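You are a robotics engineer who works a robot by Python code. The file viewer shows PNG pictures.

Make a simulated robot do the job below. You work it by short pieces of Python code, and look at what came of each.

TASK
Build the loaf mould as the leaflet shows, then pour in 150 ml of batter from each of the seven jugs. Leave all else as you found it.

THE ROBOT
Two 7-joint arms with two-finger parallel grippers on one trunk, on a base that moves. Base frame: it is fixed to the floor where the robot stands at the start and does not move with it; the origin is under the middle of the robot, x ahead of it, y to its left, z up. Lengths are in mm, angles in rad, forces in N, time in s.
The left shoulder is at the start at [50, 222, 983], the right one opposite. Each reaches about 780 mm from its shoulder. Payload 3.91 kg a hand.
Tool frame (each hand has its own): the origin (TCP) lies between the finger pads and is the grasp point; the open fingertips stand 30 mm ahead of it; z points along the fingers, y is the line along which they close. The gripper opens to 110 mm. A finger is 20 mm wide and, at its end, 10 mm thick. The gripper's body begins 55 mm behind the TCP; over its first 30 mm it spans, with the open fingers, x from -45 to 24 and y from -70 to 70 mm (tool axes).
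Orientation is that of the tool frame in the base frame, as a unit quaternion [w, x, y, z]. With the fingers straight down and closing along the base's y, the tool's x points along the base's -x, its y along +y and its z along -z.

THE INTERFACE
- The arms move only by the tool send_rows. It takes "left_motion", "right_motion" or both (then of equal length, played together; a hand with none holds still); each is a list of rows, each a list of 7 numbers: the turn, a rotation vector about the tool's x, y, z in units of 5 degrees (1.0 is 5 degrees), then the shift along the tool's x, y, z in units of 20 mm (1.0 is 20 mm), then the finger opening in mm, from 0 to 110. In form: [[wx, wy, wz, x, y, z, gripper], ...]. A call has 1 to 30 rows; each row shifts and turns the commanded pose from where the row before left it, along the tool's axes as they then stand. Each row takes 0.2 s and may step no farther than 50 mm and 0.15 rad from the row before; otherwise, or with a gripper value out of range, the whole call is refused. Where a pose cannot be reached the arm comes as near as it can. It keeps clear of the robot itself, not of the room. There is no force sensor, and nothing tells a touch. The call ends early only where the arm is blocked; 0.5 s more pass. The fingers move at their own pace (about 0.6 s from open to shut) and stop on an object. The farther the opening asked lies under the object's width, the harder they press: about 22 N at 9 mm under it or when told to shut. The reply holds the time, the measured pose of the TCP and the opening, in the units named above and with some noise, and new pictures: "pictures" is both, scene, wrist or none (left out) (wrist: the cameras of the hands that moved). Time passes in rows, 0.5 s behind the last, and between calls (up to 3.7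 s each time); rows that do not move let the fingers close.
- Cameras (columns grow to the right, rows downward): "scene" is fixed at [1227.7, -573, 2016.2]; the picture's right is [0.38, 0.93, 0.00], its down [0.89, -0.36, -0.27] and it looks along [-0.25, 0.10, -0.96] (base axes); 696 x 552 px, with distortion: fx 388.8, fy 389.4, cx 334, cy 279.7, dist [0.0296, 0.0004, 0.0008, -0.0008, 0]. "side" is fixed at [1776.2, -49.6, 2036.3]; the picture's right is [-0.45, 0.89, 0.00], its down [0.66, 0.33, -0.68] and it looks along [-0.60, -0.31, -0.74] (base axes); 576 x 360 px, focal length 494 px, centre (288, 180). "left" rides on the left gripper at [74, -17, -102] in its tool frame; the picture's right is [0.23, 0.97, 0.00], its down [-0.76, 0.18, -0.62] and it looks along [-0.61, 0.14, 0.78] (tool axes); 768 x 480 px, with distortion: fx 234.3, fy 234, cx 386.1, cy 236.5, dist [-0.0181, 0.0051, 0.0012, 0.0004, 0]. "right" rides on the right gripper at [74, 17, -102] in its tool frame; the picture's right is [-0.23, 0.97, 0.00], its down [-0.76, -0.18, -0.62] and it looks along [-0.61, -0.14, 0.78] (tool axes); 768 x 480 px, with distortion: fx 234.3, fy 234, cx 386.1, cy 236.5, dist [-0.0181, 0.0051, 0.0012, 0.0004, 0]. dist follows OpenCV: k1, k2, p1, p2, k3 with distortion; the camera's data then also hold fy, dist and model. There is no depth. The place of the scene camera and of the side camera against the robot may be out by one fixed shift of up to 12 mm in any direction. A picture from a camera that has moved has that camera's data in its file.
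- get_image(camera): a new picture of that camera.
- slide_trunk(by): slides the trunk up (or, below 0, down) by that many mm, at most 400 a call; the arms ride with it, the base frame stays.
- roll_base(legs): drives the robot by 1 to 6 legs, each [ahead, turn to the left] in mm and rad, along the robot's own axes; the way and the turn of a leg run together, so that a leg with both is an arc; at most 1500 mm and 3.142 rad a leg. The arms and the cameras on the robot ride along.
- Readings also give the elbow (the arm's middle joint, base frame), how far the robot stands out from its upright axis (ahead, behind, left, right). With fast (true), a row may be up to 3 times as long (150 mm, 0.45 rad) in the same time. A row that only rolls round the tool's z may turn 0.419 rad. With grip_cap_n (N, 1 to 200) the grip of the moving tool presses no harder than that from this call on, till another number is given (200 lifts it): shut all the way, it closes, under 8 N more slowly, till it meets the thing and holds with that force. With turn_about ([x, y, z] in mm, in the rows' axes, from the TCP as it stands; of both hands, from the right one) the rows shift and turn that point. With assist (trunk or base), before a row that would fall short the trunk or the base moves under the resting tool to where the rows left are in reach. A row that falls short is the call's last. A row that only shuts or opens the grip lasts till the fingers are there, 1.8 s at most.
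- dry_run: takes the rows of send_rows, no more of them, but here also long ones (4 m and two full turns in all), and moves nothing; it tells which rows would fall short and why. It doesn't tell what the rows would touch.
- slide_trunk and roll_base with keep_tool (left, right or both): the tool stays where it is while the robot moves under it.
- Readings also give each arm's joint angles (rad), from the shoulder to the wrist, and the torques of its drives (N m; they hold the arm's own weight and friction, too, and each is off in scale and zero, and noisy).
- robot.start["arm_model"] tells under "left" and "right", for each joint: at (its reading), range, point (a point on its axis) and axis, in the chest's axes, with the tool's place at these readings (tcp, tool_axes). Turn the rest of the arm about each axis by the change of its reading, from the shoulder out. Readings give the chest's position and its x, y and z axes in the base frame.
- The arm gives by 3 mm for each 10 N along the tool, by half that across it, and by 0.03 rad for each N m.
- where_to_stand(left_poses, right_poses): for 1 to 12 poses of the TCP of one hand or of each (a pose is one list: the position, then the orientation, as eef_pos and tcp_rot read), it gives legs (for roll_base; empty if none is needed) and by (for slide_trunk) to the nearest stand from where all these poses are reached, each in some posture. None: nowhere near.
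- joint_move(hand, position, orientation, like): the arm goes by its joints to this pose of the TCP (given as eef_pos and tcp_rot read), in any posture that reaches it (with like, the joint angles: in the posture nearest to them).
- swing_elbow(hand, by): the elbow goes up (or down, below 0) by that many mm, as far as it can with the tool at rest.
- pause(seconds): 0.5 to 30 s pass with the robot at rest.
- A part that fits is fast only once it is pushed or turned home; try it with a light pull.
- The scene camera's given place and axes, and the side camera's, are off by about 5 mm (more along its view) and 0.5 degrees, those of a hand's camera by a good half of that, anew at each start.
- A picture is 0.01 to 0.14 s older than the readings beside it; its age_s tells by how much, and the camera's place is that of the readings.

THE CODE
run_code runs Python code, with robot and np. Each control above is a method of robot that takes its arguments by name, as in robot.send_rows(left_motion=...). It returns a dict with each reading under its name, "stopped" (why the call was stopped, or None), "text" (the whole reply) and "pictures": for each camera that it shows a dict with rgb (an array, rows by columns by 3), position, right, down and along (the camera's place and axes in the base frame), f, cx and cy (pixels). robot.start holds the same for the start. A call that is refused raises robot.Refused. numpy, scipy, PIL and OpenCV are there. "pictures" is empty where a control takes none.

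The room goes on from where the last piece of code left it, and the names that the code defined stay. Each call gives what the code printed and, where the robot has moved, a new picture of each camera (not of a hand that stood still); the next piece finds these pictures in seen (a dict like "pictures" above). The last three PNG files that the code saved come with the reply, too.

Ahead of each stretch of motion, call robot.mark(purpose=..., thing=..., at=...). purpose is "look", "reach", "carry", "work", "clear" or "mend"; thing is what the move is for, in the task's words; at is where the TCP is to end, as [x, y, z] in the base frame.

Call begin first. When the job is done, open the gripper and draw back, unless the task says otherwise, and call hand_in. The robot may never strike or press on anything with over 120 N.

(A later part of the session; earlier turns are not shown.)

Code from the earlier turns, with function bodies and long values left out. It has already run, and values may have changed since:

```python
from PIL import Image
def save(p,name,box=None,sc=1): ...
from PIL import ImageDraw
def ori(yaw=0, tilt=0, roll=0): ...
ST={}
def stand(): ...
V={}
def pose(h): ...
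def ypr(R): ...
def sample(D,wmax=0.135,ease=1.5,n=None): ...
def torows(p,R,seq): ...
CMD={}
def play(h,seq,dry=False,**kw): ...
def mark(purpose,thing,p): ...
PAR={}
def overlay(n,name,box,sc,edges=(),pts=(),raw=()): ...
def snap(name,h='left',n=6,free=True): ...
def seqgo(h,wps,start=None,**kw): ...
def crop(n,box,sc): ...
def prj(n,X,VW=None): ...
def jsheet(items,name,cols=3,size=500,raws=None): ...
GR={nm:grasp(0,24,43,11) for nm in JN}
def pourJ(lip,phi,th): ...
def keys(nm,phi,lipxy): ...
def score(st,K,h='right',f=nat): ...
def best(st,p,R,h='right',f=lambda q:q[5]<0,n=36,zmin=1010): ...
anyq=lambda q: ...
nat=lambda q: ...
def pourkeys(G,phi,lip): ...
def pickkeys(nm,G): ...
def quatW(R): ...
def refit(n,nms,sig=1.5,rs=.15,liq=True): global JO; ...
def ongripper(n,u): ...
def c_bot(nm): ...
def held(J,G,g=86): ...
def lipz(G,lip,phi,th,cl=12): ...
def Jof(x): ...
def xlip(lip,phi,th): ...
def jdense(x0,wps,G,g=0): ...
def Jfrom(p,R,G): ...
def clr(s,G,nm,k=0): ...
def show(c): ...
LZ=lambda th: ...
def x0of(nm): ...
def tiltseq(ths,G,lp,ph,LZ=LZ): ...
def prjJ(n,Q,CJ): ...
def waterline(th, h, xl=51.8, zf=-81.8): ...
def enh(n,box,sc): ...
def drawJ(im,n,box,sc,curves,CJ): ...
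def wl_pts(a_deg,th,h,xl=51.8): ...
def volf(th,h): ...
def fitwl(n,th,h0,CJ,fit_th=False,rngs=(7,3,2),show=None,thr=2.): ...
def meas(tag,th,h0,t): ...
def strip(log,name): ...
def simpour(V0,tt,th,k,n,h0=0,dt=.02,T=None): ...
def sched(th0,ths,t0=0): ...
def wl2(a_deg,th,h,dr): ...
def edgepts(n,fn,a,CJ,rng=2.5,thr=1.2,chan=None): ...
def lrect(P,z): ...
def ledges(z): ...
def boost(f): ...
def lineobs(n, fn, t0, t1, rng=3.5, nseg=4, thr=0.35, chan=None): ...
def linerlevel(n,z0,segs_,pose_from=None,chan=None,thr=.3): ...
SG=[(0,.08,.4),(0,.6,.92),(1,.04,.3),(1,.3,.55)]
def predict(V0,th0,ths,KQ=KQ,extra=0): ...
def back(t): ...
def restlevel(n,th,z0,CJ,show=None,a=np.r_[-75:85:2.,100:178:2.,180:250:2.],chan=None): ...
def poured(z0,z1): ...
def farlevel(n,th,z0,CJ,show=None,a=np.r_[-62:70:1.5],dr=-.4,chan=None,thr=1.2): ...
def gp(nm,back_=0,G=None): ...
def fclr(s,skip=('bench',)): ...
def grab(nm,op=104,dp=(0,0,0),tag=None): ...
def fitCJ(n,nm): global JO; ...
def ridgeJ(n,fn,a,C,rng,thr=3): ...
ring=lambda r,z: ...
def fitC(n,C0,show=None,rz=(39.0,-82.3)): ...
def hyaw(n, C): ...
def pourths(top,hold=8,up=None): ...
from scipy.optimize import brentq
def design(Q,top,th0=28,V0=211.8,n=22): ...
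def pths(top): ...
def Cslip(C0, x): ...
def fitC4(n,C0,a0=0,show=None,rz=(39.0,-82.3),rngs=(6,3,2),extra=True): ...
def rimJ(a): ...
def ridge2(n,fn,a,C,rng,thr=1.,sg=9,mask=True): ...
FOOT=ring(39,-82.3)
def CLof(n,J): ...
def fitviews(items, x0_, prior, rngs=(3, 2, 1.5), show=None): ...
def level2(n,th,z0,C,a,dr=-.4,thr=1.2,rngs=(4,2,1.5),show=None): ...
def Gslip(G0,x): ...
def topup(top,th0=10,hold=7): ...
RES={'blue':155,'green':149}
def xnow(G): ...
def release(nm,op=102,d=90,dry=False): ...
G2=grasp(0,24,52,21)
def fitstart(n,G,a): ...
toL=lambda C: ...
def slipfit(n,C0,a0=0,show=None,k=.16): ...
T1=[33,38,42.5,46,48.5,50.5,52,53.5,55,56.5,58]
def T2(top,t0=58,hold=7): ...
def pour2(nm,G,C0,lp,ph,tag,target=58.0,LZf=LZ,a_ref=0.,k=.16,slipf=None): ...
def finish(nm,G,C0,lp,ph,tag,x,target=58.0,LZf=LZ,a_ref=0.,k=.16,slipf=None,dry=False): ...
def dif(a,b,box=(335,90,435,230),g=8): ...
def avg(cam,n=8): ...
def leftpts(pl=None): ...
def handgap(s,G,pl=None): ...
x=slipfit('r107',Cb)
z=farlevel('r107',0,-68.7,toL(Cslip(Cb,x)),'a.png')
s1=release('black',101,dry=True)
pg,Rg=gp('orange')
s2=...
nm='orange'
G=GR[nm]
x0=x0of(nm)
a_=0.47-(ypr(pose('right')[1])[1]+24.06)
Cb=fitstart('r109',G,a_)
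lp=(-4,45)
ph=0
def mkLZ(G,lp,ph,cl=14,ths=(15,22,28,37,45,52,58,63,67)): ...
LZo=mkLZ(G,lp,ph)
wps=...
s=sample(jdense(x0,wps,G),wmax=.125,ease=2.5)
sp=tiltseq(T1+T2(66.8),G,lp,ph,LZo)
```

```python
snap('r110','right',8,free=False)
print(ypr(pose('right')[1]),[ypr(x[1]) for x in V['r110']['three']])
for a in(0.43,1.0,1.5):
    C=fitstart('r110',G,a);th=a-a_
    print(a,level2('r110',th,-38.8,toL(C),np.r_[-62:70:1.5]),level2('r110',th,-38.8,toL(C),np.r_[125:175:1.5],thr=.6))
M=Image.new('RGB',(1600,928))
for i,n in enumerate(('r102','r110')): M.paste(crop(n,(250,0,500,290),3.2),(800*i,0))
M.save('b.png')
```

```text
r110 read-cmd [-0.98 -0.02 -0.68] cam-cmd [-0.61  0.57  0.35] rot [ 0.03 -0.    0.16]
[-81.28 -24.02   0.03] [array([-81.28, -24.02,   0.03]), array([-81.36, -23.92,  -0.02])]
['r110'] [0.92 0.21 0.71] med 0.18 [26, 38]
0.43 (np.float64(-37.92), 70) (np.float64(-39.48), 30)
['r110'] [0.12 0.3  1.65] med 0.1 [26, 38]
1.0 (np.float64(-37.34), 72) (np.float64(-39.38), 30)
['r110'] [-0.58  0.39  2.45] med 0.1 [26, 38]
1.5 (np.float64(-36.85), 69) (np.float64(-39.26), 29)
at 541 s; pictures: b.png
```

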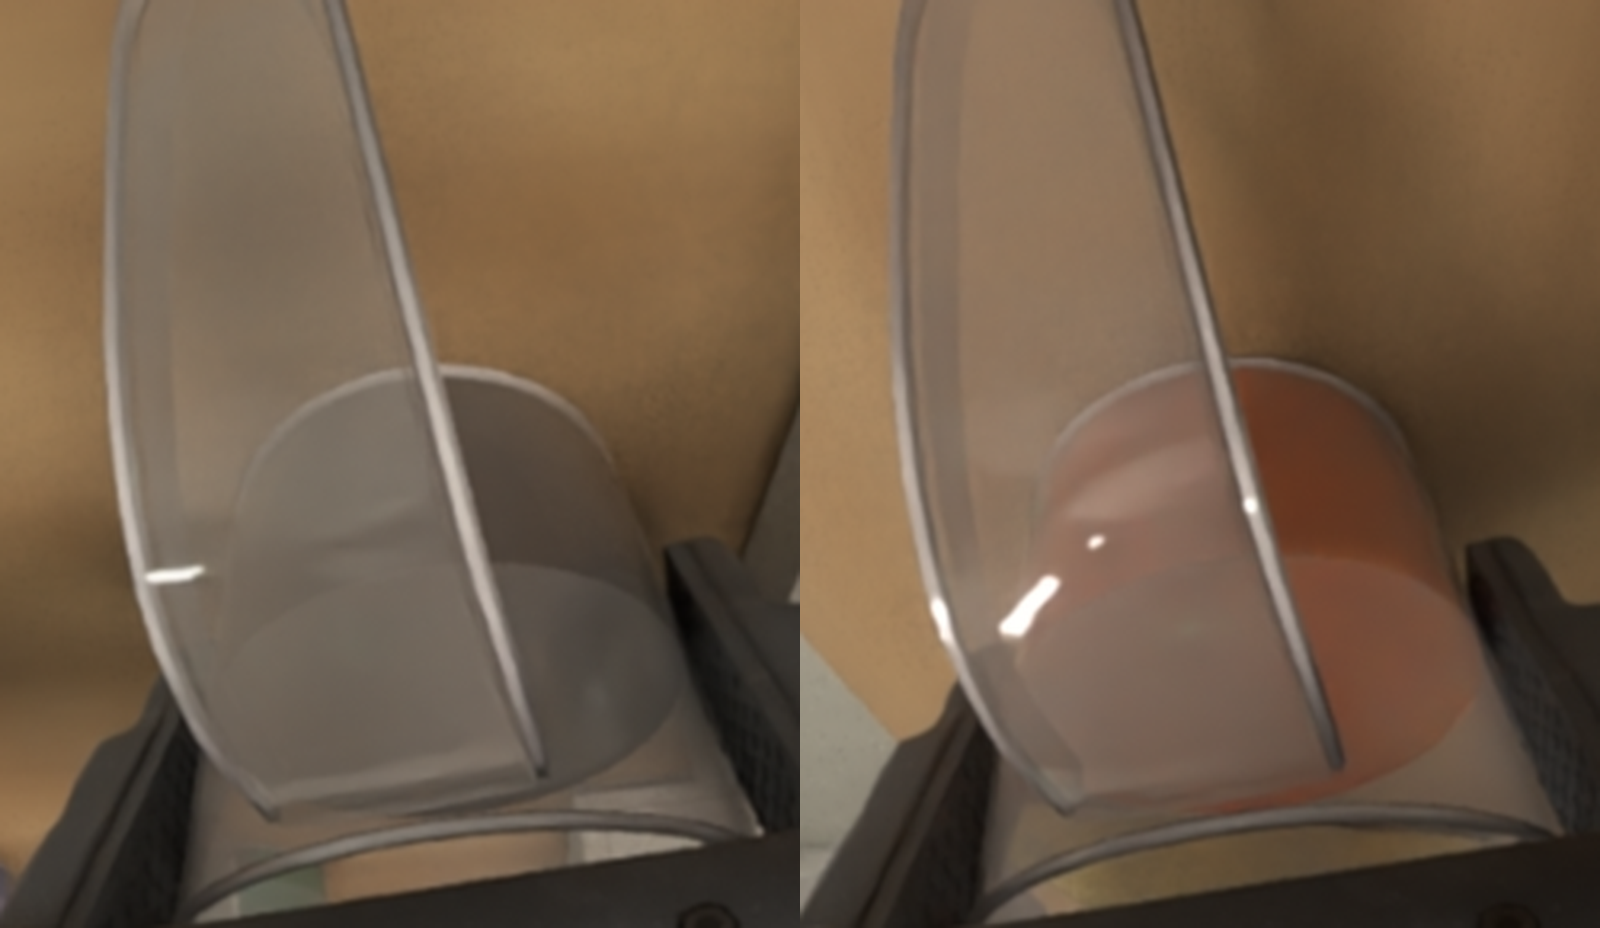

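```python
Cb=fitstart('r110',G,.43)
mark('carry','orange jug',s[-1][0]);play('right',s)
snap('r111','right',6,free=False);snap('l111','left',6,free=False)
x=slipfit('r111',Cb)
J28=pourJ(np.r_[lp,LZo(28)],ph,28);Rr=rimJ(np.r_[0:361:3.])@J28[1].T+J28[0]
overlay('l111','a.png',(180,60,500,300),4,edges=[((lp[0],lp[1],LZo(28)),(lp[0],lp[1],902),'red')],pts=list(Rr[::6]))
```

```text
['r110'] [0.92 0.21 0.71] med 0.18 [26, 38]
right pos [ -75.1   42.6 1058.2] ypr [ 0.42  3.94 -0.04] grip 85.5 q [1.84, 0.21, -1.7, 1.83, 1.87, -1.45, 1.41] trq [13.78, -0.12, 6.78, -1.14, 0.08, -0.07, 0.07]
   err [-1.32 -0.03  1.97] roterr [-0.04 -0.06  0.42] chest [-410.1   81.3 1203.2]
r111 read-cmd [-1.32 -0.03  1.97] cam-cmd [-0.9   1.91  0.  ] rot [-0.1  -0.14  0.41]
l111 read-cmd [0.25 0.33 0.5 ] cam-cmd [1.22 0.64 2.38] rot [0.1  0.11 0.41]
['r111'] [-0.01 -0.08 -0.01  0.19] med 0.17 [27, 30]
at 546 s; pictures: scene, right, side, a.png
```

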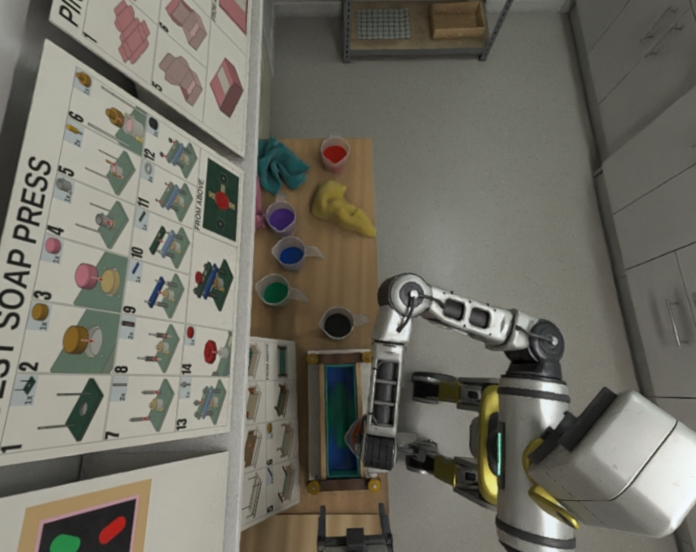

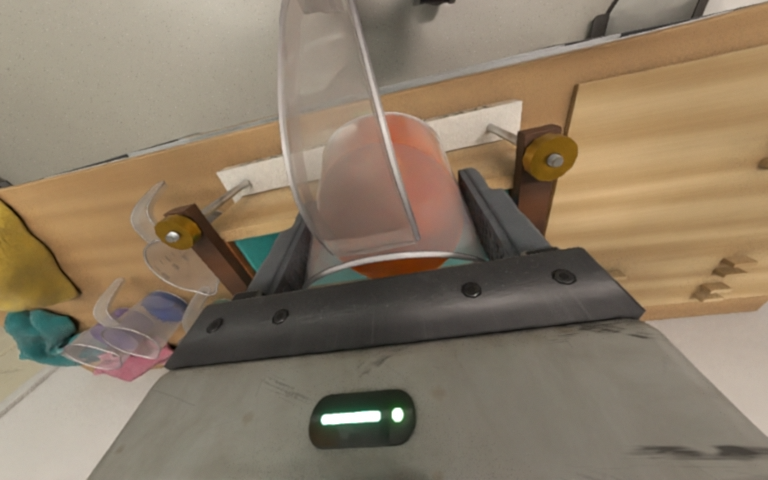

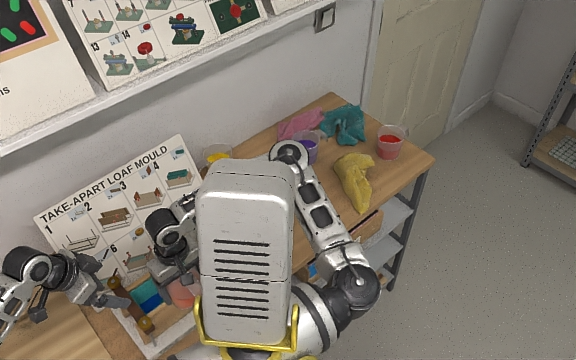

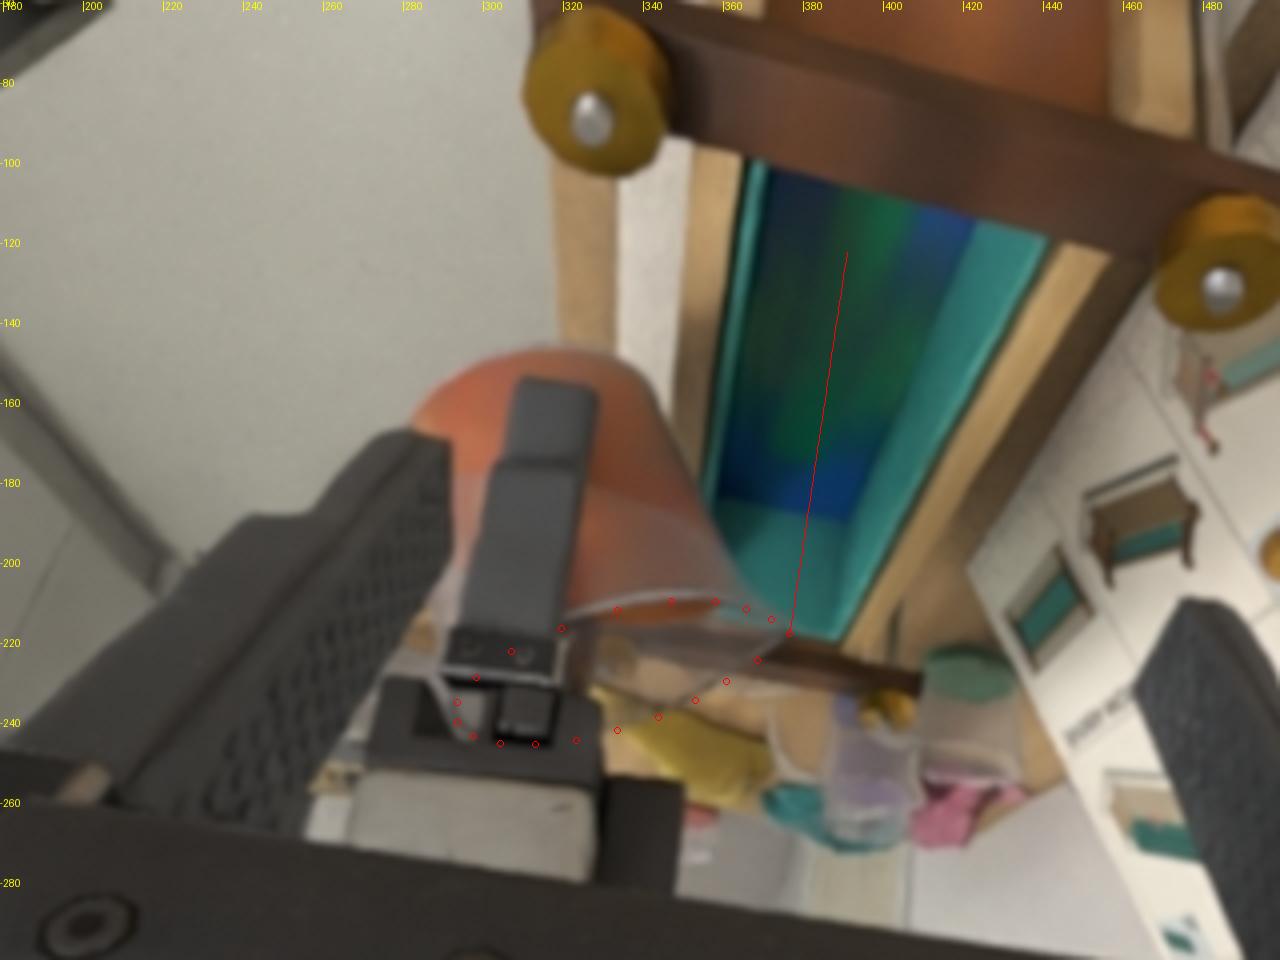

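```python
def gi(c): return robot.get_image(camera=c)['pictures'][c]
def quick(name,p,h):
    p['tcp']=pose(h);p['grip']=ST[h+'_gripper_width'];V[name]=p;PAR['v_'+name]=np.zeros(6)
a_ref=.43
TA=[33,38,42.5,45.5,47];TB=[49,51,53,55,56.5,58]
spA=tiltseq(TA,G,lp,ph,LZo);spB=tiltseq(TB,G,lp,ph,LZo)
mark('work','orange jug',tiltseq([15],G,lp,ph,LZo)[0][0])
play('right',spA);t0_=ST['time'];pA=gi('left')
play('right',spB);t1_=ST['time'];pB=gi('left');quick('r112a',gi('right'),'right')
x=slipfit('r112a',Cb,a0=.2)
da=a_ref+x[3]
assert -8<x[3]<1
Gs=Cslip(G,x) if x[3]<-.8 else G;t0=58+(x[3] if x[3]<-.8 else 0);da=a_ref+(0 if x[3]<-.8 else x[3])
V1=predict(211.8,28,[t+a_ref+x[3] for t in TA+[47]*4+TB],extra=1.3)[0]
top=brentq(lambda tp:predict(V1,t0+da,[t+da for t in T2(tp,t0)])[0]-58,63,70,xtol=.01);print('V1',V1,'top',top)
sp=tiltseq(T2(top,t0),Gs,lp,ph,LZo);play('right',sp);print('gaps',t1_-t0_-len(spB)*.2-.5,ST['time']-t1_-len(sp)*.2-.5)
snap('r112','right',8,free=False);snap('l112','left',6,free=False)
x=slipfit('r112',Cb);z=farlevel('r112',15+x[3]+a_ref-.05,-68.6,toL(Cslip(Cb,x)),'a.png');print(poured(-38.8,z))
M=Image.new('RGB',(1800,900))
for i,p in enumerate((pA,pB,V['l112'])):
    im=Image.fromarray(p['rgb']).crop((335,90,435,240)).resize((600,900),Image.LANCZOS);im=Image.fromarray((255*(np.array(im)/255)**.7).astype('u1'));d=ImageDraw.Draw(im)
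    for z_ in(902,915,930,944,960):
        u,v=(prj('l111',np.array([[lp[0]+3,lp[1],z_]]))[0]+.5-[335,90])*6;d.text((u+20,v-5),'- %d'%z_,fill='white')
    M.paste(im,(600*i,0))
M.save('b.png')
```

```text
right pos [ -70.6   43.4 1047.1] ypr [ 0.39 22.92  0.26] grip 85.5 q [1.71, 0.15, -1.68, 1.56, 2.09, -1.62, 1.22] trq [13.88, -0.18, 6.41, -0.09, 0.41, -0.13, 0.07]
   err [-0.52  0.79 -0.59] roterr [ 0.24 -0.08  0.29] chest [-410.1   81.2 1203.2]
right pos [ -64.2   42.9 1041.1] ypr [ 0.43 33.93  0.19] grip 85.4 q [1.64, 0.09, -1.68, 1.37, 2.19, -1.75, 1.12] trq [14.65, -0.25, 6.28, 0.44, 0.51, -0.28, 0.09]
   err [0.39 0.29 0.14] roterr [ 0.16 -0.07  0.32] chest [-410.1   81.2 1203.2]
['r112a'] [ 0.02 -0.36  0.16  0.13] med 0.1 [28, 31]
V1 106.42961147061146 top 66.24623447889422
right pos [ -72.4   43.1 1051.2] ypr [ 0.22 -8.84 -0.15] grip 84.8 q [1.9, 0.22, -1.74, 1.98, 1.68, -1.35, 1.57] trq [12.59, -0.01, 5.78, -1.0, -0.19, -0.02, 0.1]
   err [-0.49  0.54  0.57] roterr [-0.15  0.16  0.19] chest [-410.    81.  1201.4]
gaps 0.8999999999999089 1.8000000000000225
r112 read-cmd [-0.49  0.54  0.57] cam-cmd [0.26 2.49 0.9 ] rot [-0.1   0.23  0.2 ]
l112 read-cmd [0.25 0.33 0.5 ] cam-cmd [1.25 0.63 2.39] rot [0.04 0.12 0.47]
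['r112'] [0.01 0.   0.26 0.33] med 0.24 [27, 36]
r112 level on axis -67.19 n 87 med 0.30
141.7723517464702
at 557 s; pictures: scene, right, side, a.png, b.png
```

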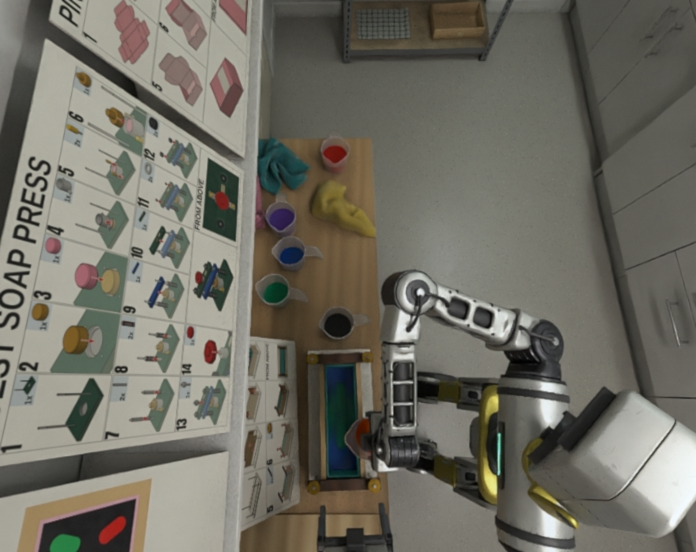

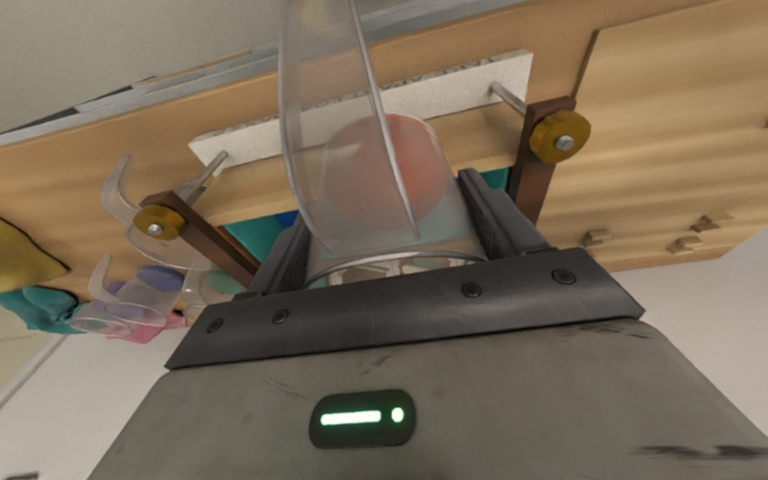

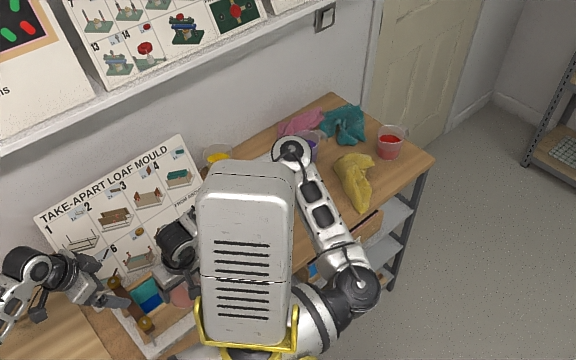

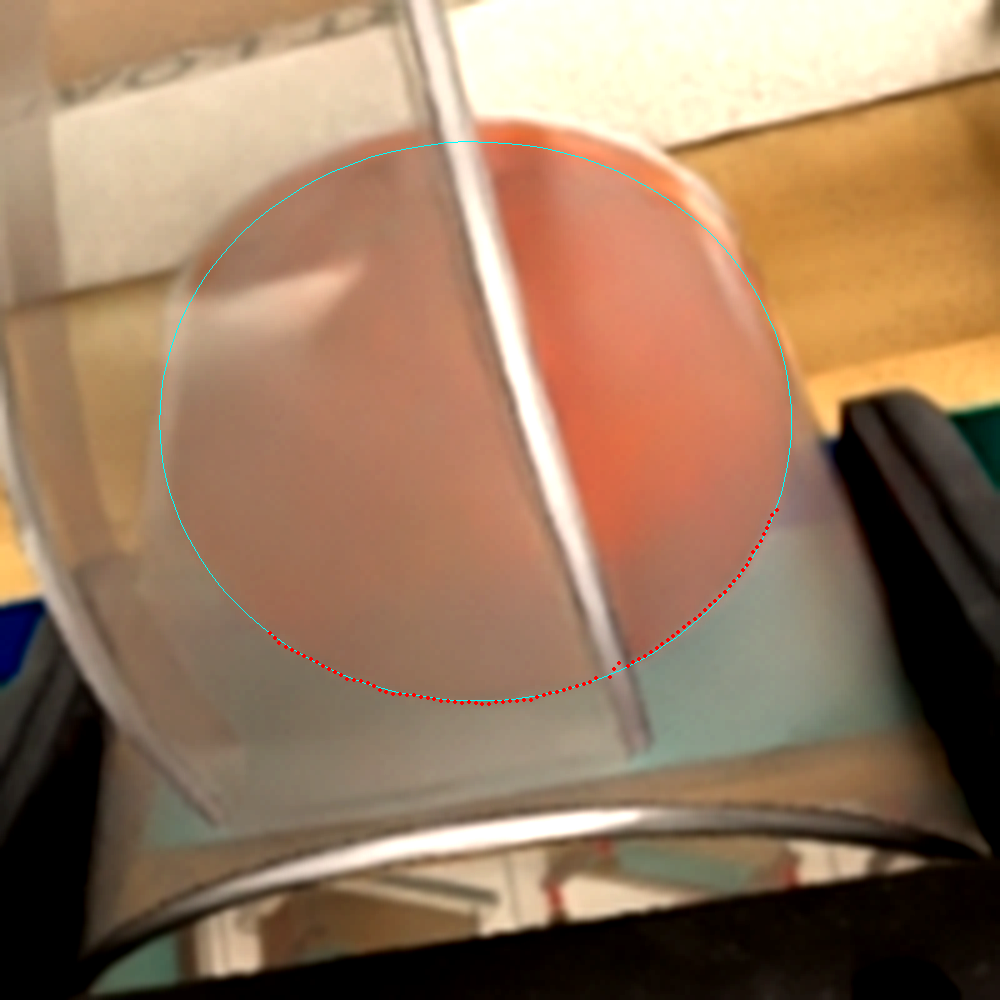

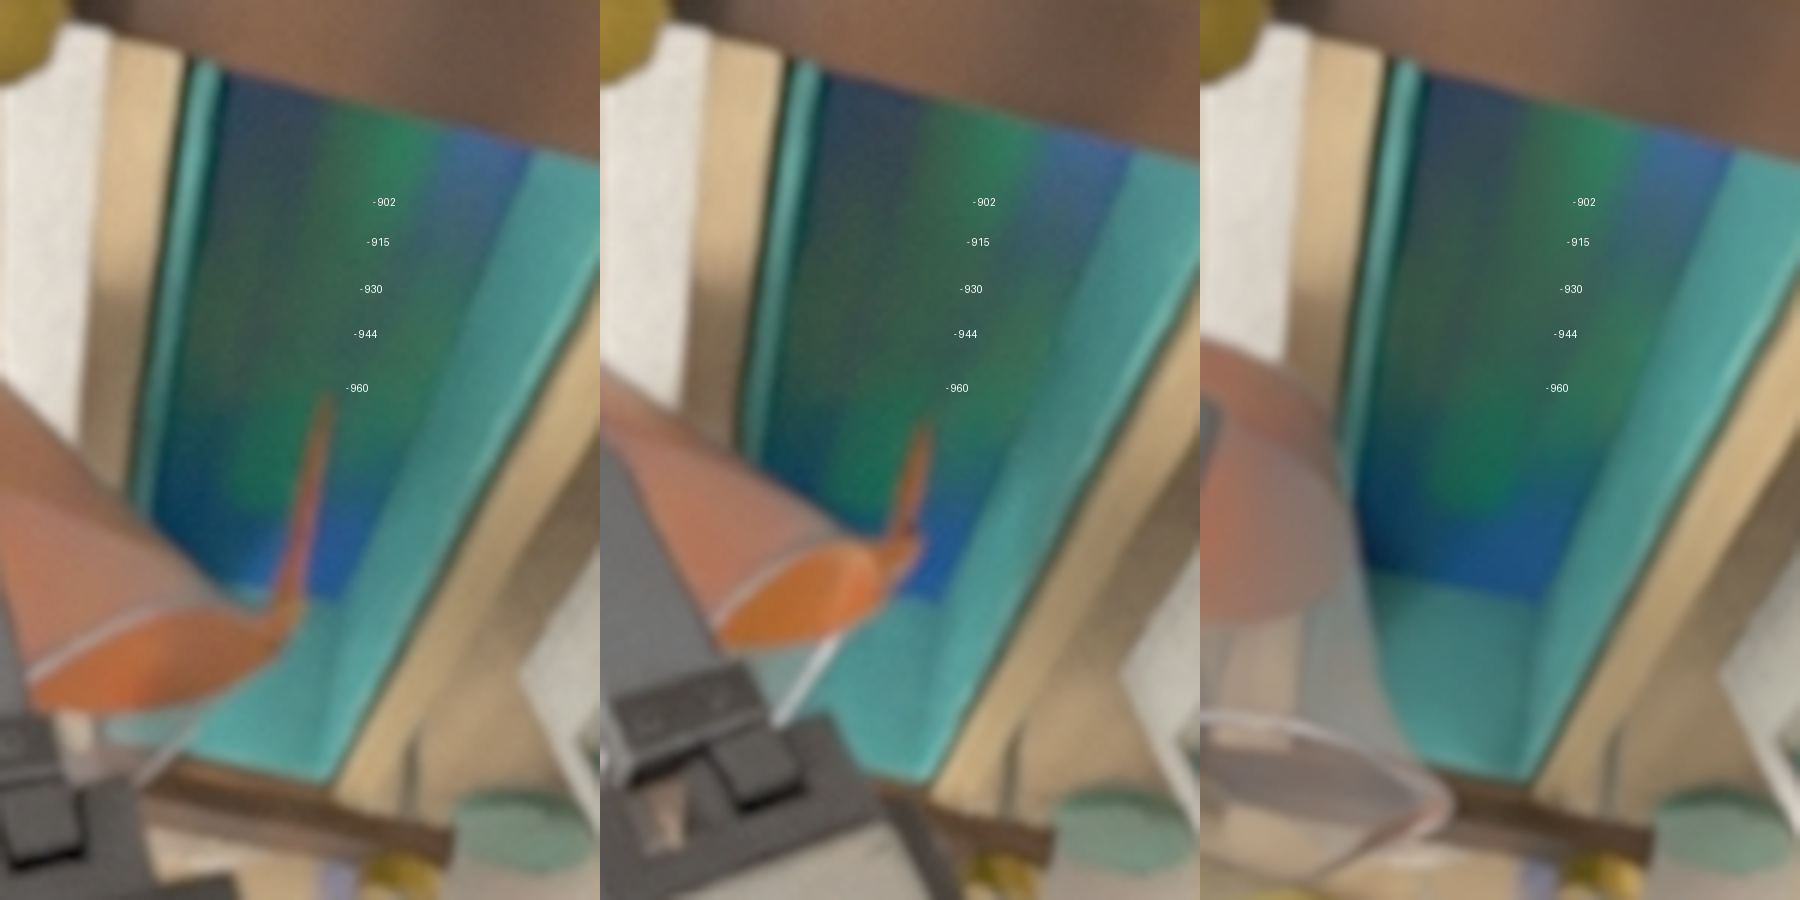

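```python
J15o=pourJ(np.r_[lp,LZo(15)],ph,15);CLo=CLof('l112',J15o)
FS=[(rimJ,np.r_[5:75:4.]),(FOOT,np.r_[30:150:6.])]
overlay('l112','a.png',(260,120,400,260),7,pts=list((np.vstack([rimJ(np.r_[0:361:10.]),FOOT(np.r_[0:361:10.]),wl2(np.r_[0:361:5.],15,-68.5*np.cos(np.radians(15))+51.8*np.sin(np.radians(15)),-.4)]))@J15o[1].T+J15o[0]))
xs=xnow(G);print(xs)
wps=[(np.r_[-50,-20,1112,-3,6],30,30),(np.r_[-40,-170,1130,-25,1],42,70),(x0+[0,0,150,4,0],42,60),(x0+[0,0,14,0,0],26,4),(x0+[0,0,-.5,0,0],8,0)]
s=sample(jdense(xs,wps,G),wmax=.135,ease=1.8);print(len(s));show(clr(s,G,nm));play('right',s,dry=True)
```

```text
[ -54.81   45.   1082.61   -0.     15.  ]
21
18mo 30mo 44mo 44mo 29mo 33mo 34mo 37mo 60gr 60gr 60gr 60gr 60gr 60gr 48bl 36bl 25bl 17bl 14bl 7bl 5bl
21 rows every row is in reach
at 557 s; pictures: scene, side, a.png
```

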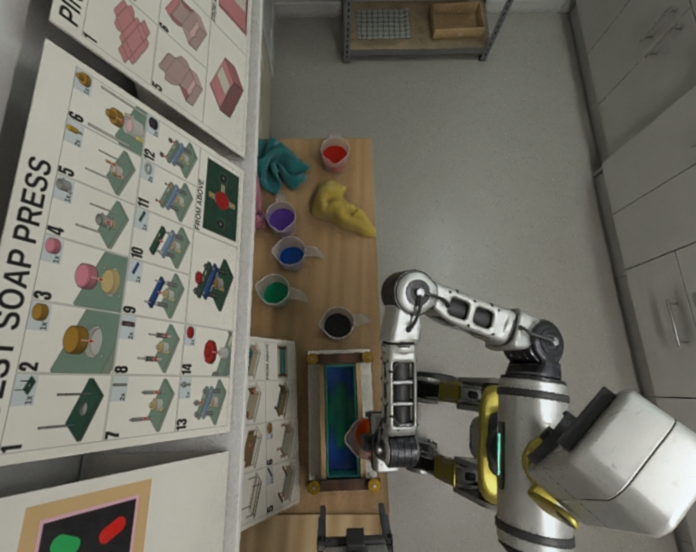

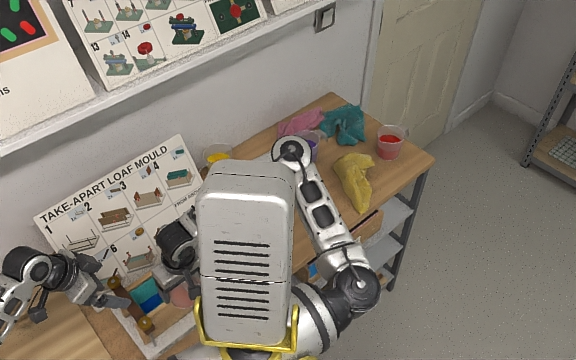

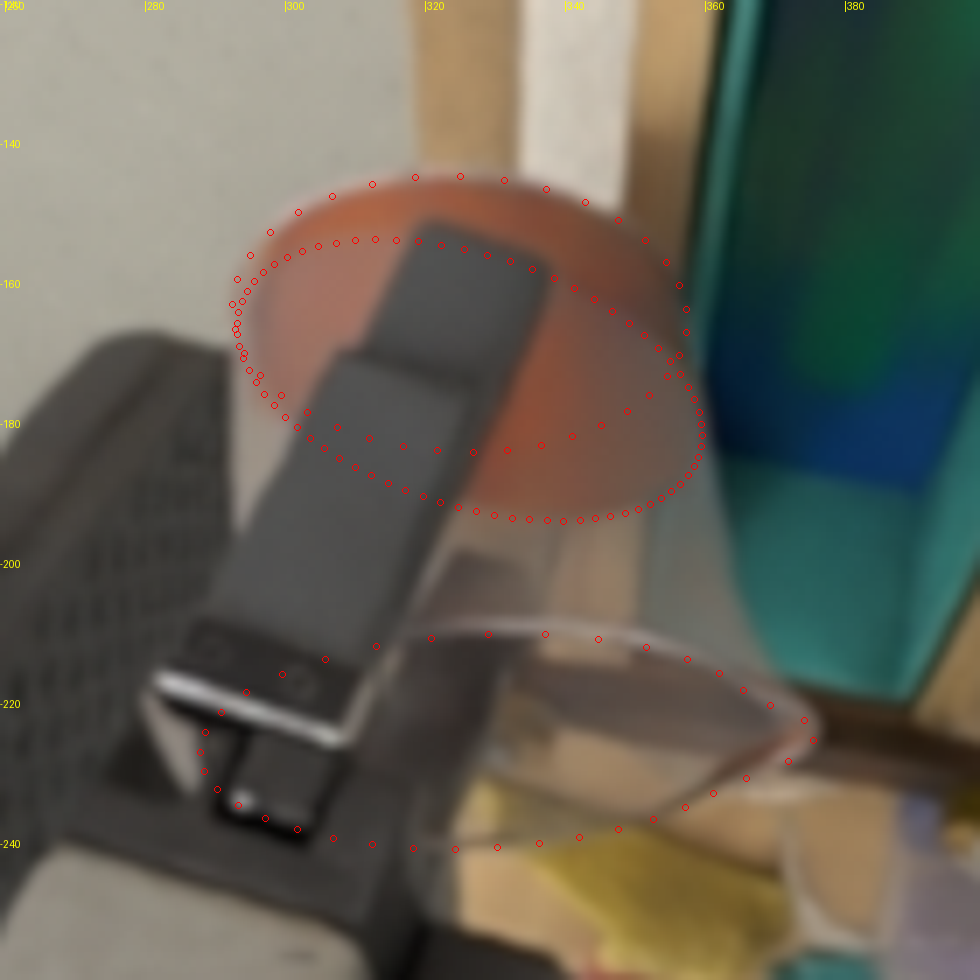

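```python
snap('r113','right',12,free=False)
tl=np.mean([ypr(q[1])[1] for q in V['r113']['three'][:2]]);print('tool tilt',tl)
for xx in (slipfit('r113',Cb),np.array([0,0,0,0.]),np.array([.03,0,.15,.19])):
    th=tl+24+.43-.47+xx[3];z=level2('r113',th,-67.5,toL(Cslip(Cb,xx)),np.r_[-62:70:1.5]);print(xx.round(2),round(th,2),z,poured(-38.8,z[0]-.55))
print('black same way');Ck=fitstart('r102',G2,0.05);tl=np.mean([ypr(q[1])[1] for q in V['r105']['three'][:2]])
for xx in (slipfit('r105',Ck),np.array([0,0,0,0.])):
    th=tl+24+.05-.47+xx[3];z=level2('r105',th,-68.5,toL(Cslip(Ck,xx)),np.r_[-62:70:1.5]);print(xx.round(2),round(th,2),z,poured(-38.8,z[0]))
for top in(64.5,65,65.5,66,66.5): print(top,[np.round(predict(v,15,topup(top,15,5))[0],1) for v in(60,62,64)])
```

```text
r113 read-cmd [-0.49  0.54  0.57] cam-cmd [0.26 2.49 0.9 ] rot [-0.1   0.23  0.2 ]
tool tilt -8.77406765238735
['r113'] [ 0.   -0.    0.24  0.32] med 0.25 [26, 36]
[ 0.06 -0.    0.24  0.32] 15.5 (np.float64(-67.18), 87) 144.35773191681528
[0. 0. 0. 0.] 15.19 (np.float64(-67.45), 87) 145.65011113811337
[0.03 0.   0.15 0.19] 15.38 (np.float64(-67.28), 87) 144.83650763104356
black same way
['r102'] [ 0.09 -0.06 -0.25] med 0.14 [24, 42]
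['r105'] [ 0.02  0.01  0.31 -0.01] med 0.11 [24, 39]
[ 0.02  0.01  0.31 -0.01] 14.59 (np.float64(-68.24), 85) 146.79805228064546
[0. 0. 0. 0.] 14.6 (np.float64(-68.55), 85) 148.27963941105568
64.5 [np.float64(58.4), np.float64(59.8), np.float64(61.0)]
65 [np.float64(57.7), np.float64(58.9), np.float64(60.0)]
65.5 [np.float64(56.8), np.float64(57.8), np.float64(58.8)]
66 [np.float64(55.7), np.float64(56.6), np.float64(57.5)]
66.5 [np.float64(54.6), np.float64(55.4), np.float64(56.2)]
at 557 s; pictures: none, as the robot has not moved
```

```python
mark('carry','orange jug',s[-1][0]);play('right',s)
snap('r114','right',8,free=False);snap('l114','left',6,free=False)
x=slipfit('r114',Cb);z=farlevel('r114',0,-68,toL(Cslip(Cb,x)),'a.png');print(poured(-38.8,z),poured(-38.8,z-.55))
save(V['l114'],'b.png',(280,60,500,280),4)
```

```text
right pos [ -32.4 -414.8  911.5] ypr [-81.3  -24.01   0.16] grip 84.9 q [1.72, 1.08, -2.17, 1.68, 1.16, -1.24, 2.0] trq [11.74, -1.33, 5.48, 0.42, -0.28, -0.25, 0.02]
   err [-0.52  0.02  1.02] roterr [ 0.02 -0.14  0.23] chest [-409.7   81.3 1203.9]
r114 read-cmd [-0.52  0.02  1.02] cam-cmd [0.1  0.62 0.13] rot [-0.03 -0.12  0.3 ]
l114 read-cmd [0.34 0.37 0.6 ] cam-cmd [1.27 0.54 2.39] rot [-0.02  0.06  0.53]
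['r114'] [-0.04 -0.03 -0.   -0.03] med 0.15 [25, 39]
r114 level on axis -68.12 n 87 med 0.20
146.21860436732453 148.84723558836316
at 562 s; pictures: scene, right, side, a.png, b.png
```

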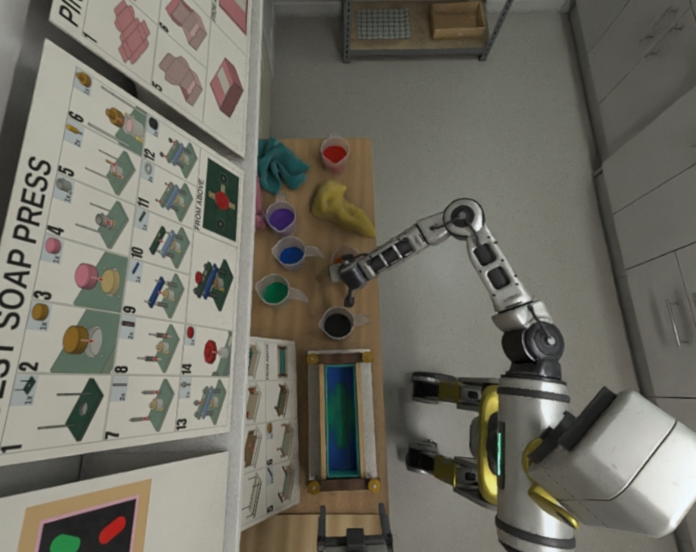

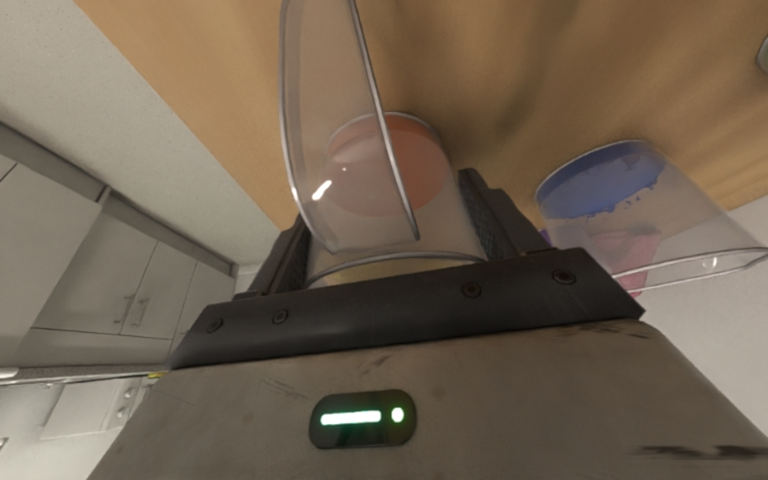

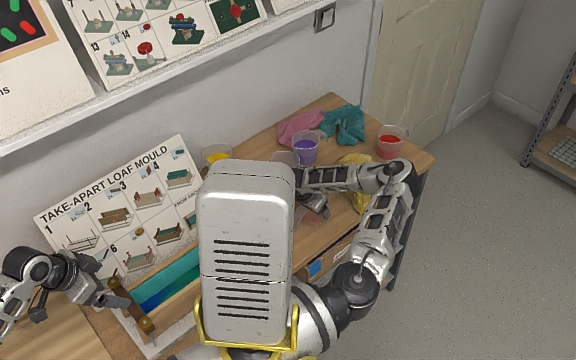

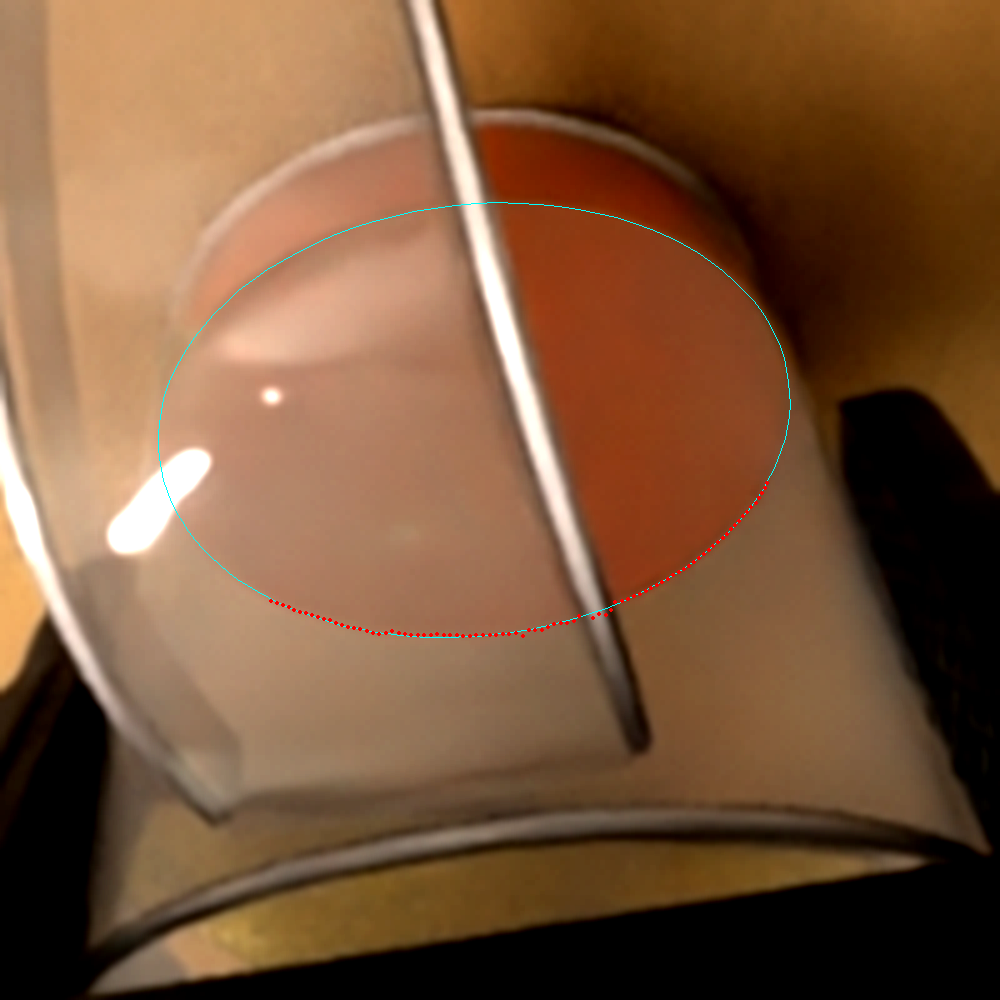

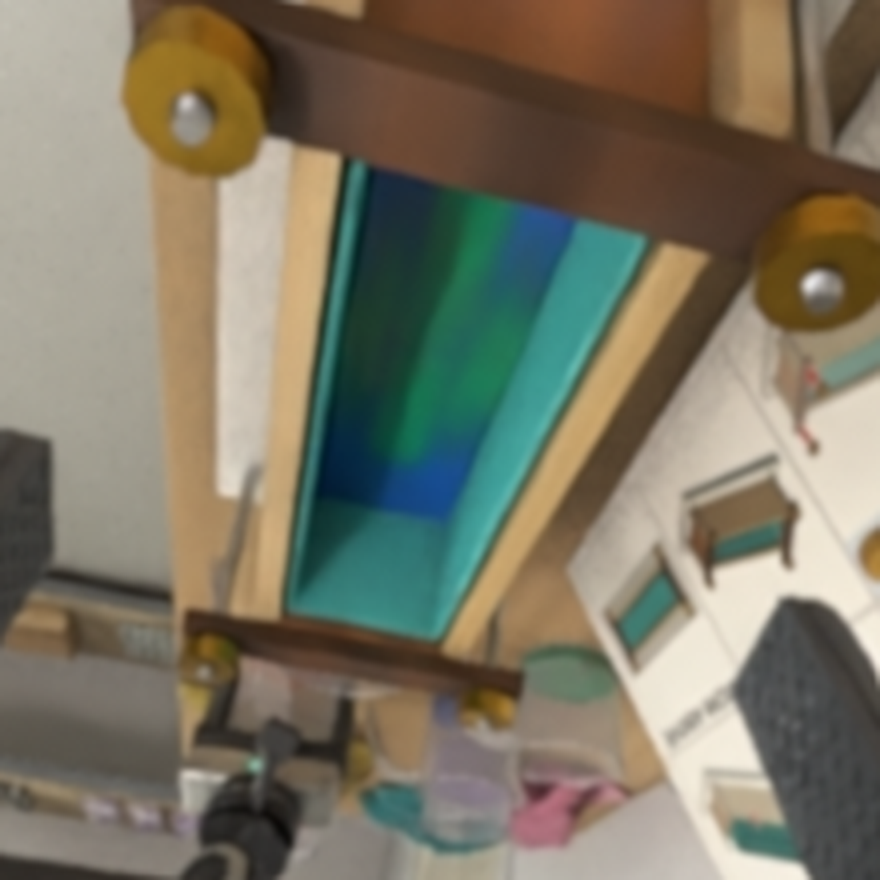

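```python
RES['orange']=148
print(robot.start['stands out'],robot.start.get('robot x, y, heading'),stand())
import types
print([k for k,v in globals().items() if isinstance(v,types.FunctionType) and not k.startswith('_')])
print(robot.start['text'][:1500])
A=avg('scene',4);Image.fromarray((255*(A/255)**.7).astype('u1')).crop((340,260,696,552)).resize((1424,1168),Image.LANCZOS).save('a.png')
```

```text
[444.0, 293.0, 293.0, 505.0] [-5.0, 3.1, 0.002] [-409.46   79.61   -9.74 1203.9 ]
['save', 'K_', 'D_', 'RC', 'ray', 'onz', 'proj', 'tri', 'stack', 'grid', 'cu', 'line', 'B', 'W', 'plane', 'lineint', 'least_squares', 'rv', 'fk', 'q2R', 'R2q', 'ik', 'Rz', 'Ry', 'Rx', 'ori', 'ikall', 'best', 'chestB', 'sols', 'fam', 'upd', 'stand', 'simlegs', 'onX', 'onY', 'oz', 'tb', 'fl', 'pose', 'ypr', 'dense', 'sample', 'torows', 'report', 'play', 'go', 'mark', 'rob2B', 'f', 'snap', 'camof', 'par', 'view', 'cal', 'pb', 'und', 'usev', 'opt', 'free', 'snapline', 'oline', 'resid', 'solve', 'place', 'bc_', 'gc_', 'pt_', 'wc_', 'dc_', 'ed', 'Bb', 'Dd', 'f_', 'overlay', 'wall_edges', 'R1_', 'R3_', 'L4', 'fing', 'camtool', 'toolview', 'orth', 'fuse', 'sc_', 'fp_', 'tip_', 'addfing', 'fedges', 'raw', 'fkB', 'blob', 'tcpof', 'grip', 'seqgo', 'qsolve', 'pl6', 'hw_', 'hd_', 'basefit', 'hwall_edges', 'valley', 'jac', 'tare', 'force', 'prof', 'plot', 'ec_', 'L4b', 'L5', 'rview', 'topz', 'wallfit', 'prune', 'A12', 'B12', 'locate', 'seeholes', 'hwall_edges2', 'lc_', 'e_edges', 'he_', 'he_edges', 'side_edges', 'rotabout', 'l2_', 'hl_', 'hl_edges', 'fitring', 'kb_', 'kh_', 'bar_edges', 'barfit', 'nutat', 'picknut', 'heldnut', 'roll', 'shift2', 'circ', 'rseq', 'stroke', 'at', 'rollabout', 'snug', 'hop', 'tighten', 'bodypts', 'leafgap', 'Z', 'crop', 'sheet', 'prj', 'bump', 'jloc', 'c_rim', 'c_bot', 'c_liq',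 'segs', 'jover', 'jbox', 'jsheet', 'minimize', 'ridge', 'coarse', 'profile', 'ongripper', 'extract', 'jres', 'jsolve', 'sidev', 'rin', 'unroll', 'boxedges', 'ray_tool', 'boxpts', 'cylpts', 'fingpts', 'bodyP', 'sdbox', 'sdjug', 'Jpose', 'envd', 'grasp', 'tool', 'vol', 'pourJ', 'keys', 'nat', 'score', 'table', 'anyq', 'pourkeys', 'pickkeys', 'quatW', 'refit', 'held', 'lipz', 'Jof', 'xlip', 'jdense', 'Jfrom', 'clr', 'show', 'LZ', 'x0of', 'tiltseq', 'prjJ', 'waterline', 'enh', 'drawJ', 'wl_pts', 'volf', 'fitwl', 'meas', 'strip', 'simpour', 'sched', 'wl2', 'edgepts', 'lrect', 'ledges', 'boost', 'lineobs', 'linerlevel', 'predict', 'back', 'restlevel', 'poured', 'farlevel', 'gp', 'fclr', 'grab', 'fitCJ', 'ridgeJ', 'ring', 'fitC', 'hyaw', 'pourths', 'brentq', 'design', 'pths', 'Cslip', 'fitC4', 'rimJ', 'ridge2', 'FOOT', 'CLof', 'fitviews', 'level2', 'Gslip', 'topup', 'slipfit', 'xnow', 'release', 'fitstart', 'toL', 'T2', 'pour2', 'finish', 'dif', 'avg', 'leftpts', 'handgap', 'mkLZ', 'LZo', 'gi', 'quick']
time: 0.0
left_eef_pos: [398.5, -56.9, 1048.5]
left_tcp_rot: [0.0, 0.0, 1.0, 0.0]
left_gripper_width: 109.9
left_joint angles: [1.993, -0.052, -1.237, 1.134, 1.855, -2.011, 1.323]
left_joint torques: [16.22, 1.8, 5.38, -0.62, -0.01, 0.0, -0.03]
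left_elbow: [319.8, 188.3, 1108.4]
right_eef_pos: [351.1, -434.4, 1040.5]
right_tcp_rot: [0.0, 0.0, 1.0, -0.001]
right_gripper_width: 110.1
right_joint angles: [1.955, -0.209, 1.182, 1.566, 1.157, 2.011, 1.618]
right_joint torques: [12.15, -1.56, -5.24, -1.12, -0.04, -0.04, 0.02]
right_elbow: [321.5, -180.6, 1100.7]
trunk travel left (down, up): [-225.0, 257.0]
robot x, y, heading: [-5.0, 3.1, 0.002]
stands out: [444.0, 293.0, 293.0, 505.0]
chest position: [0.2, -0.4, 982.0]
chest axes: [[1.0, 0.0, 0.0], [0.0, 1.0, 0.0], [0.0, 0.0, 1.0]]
at 562 s; pictures: a.png
```

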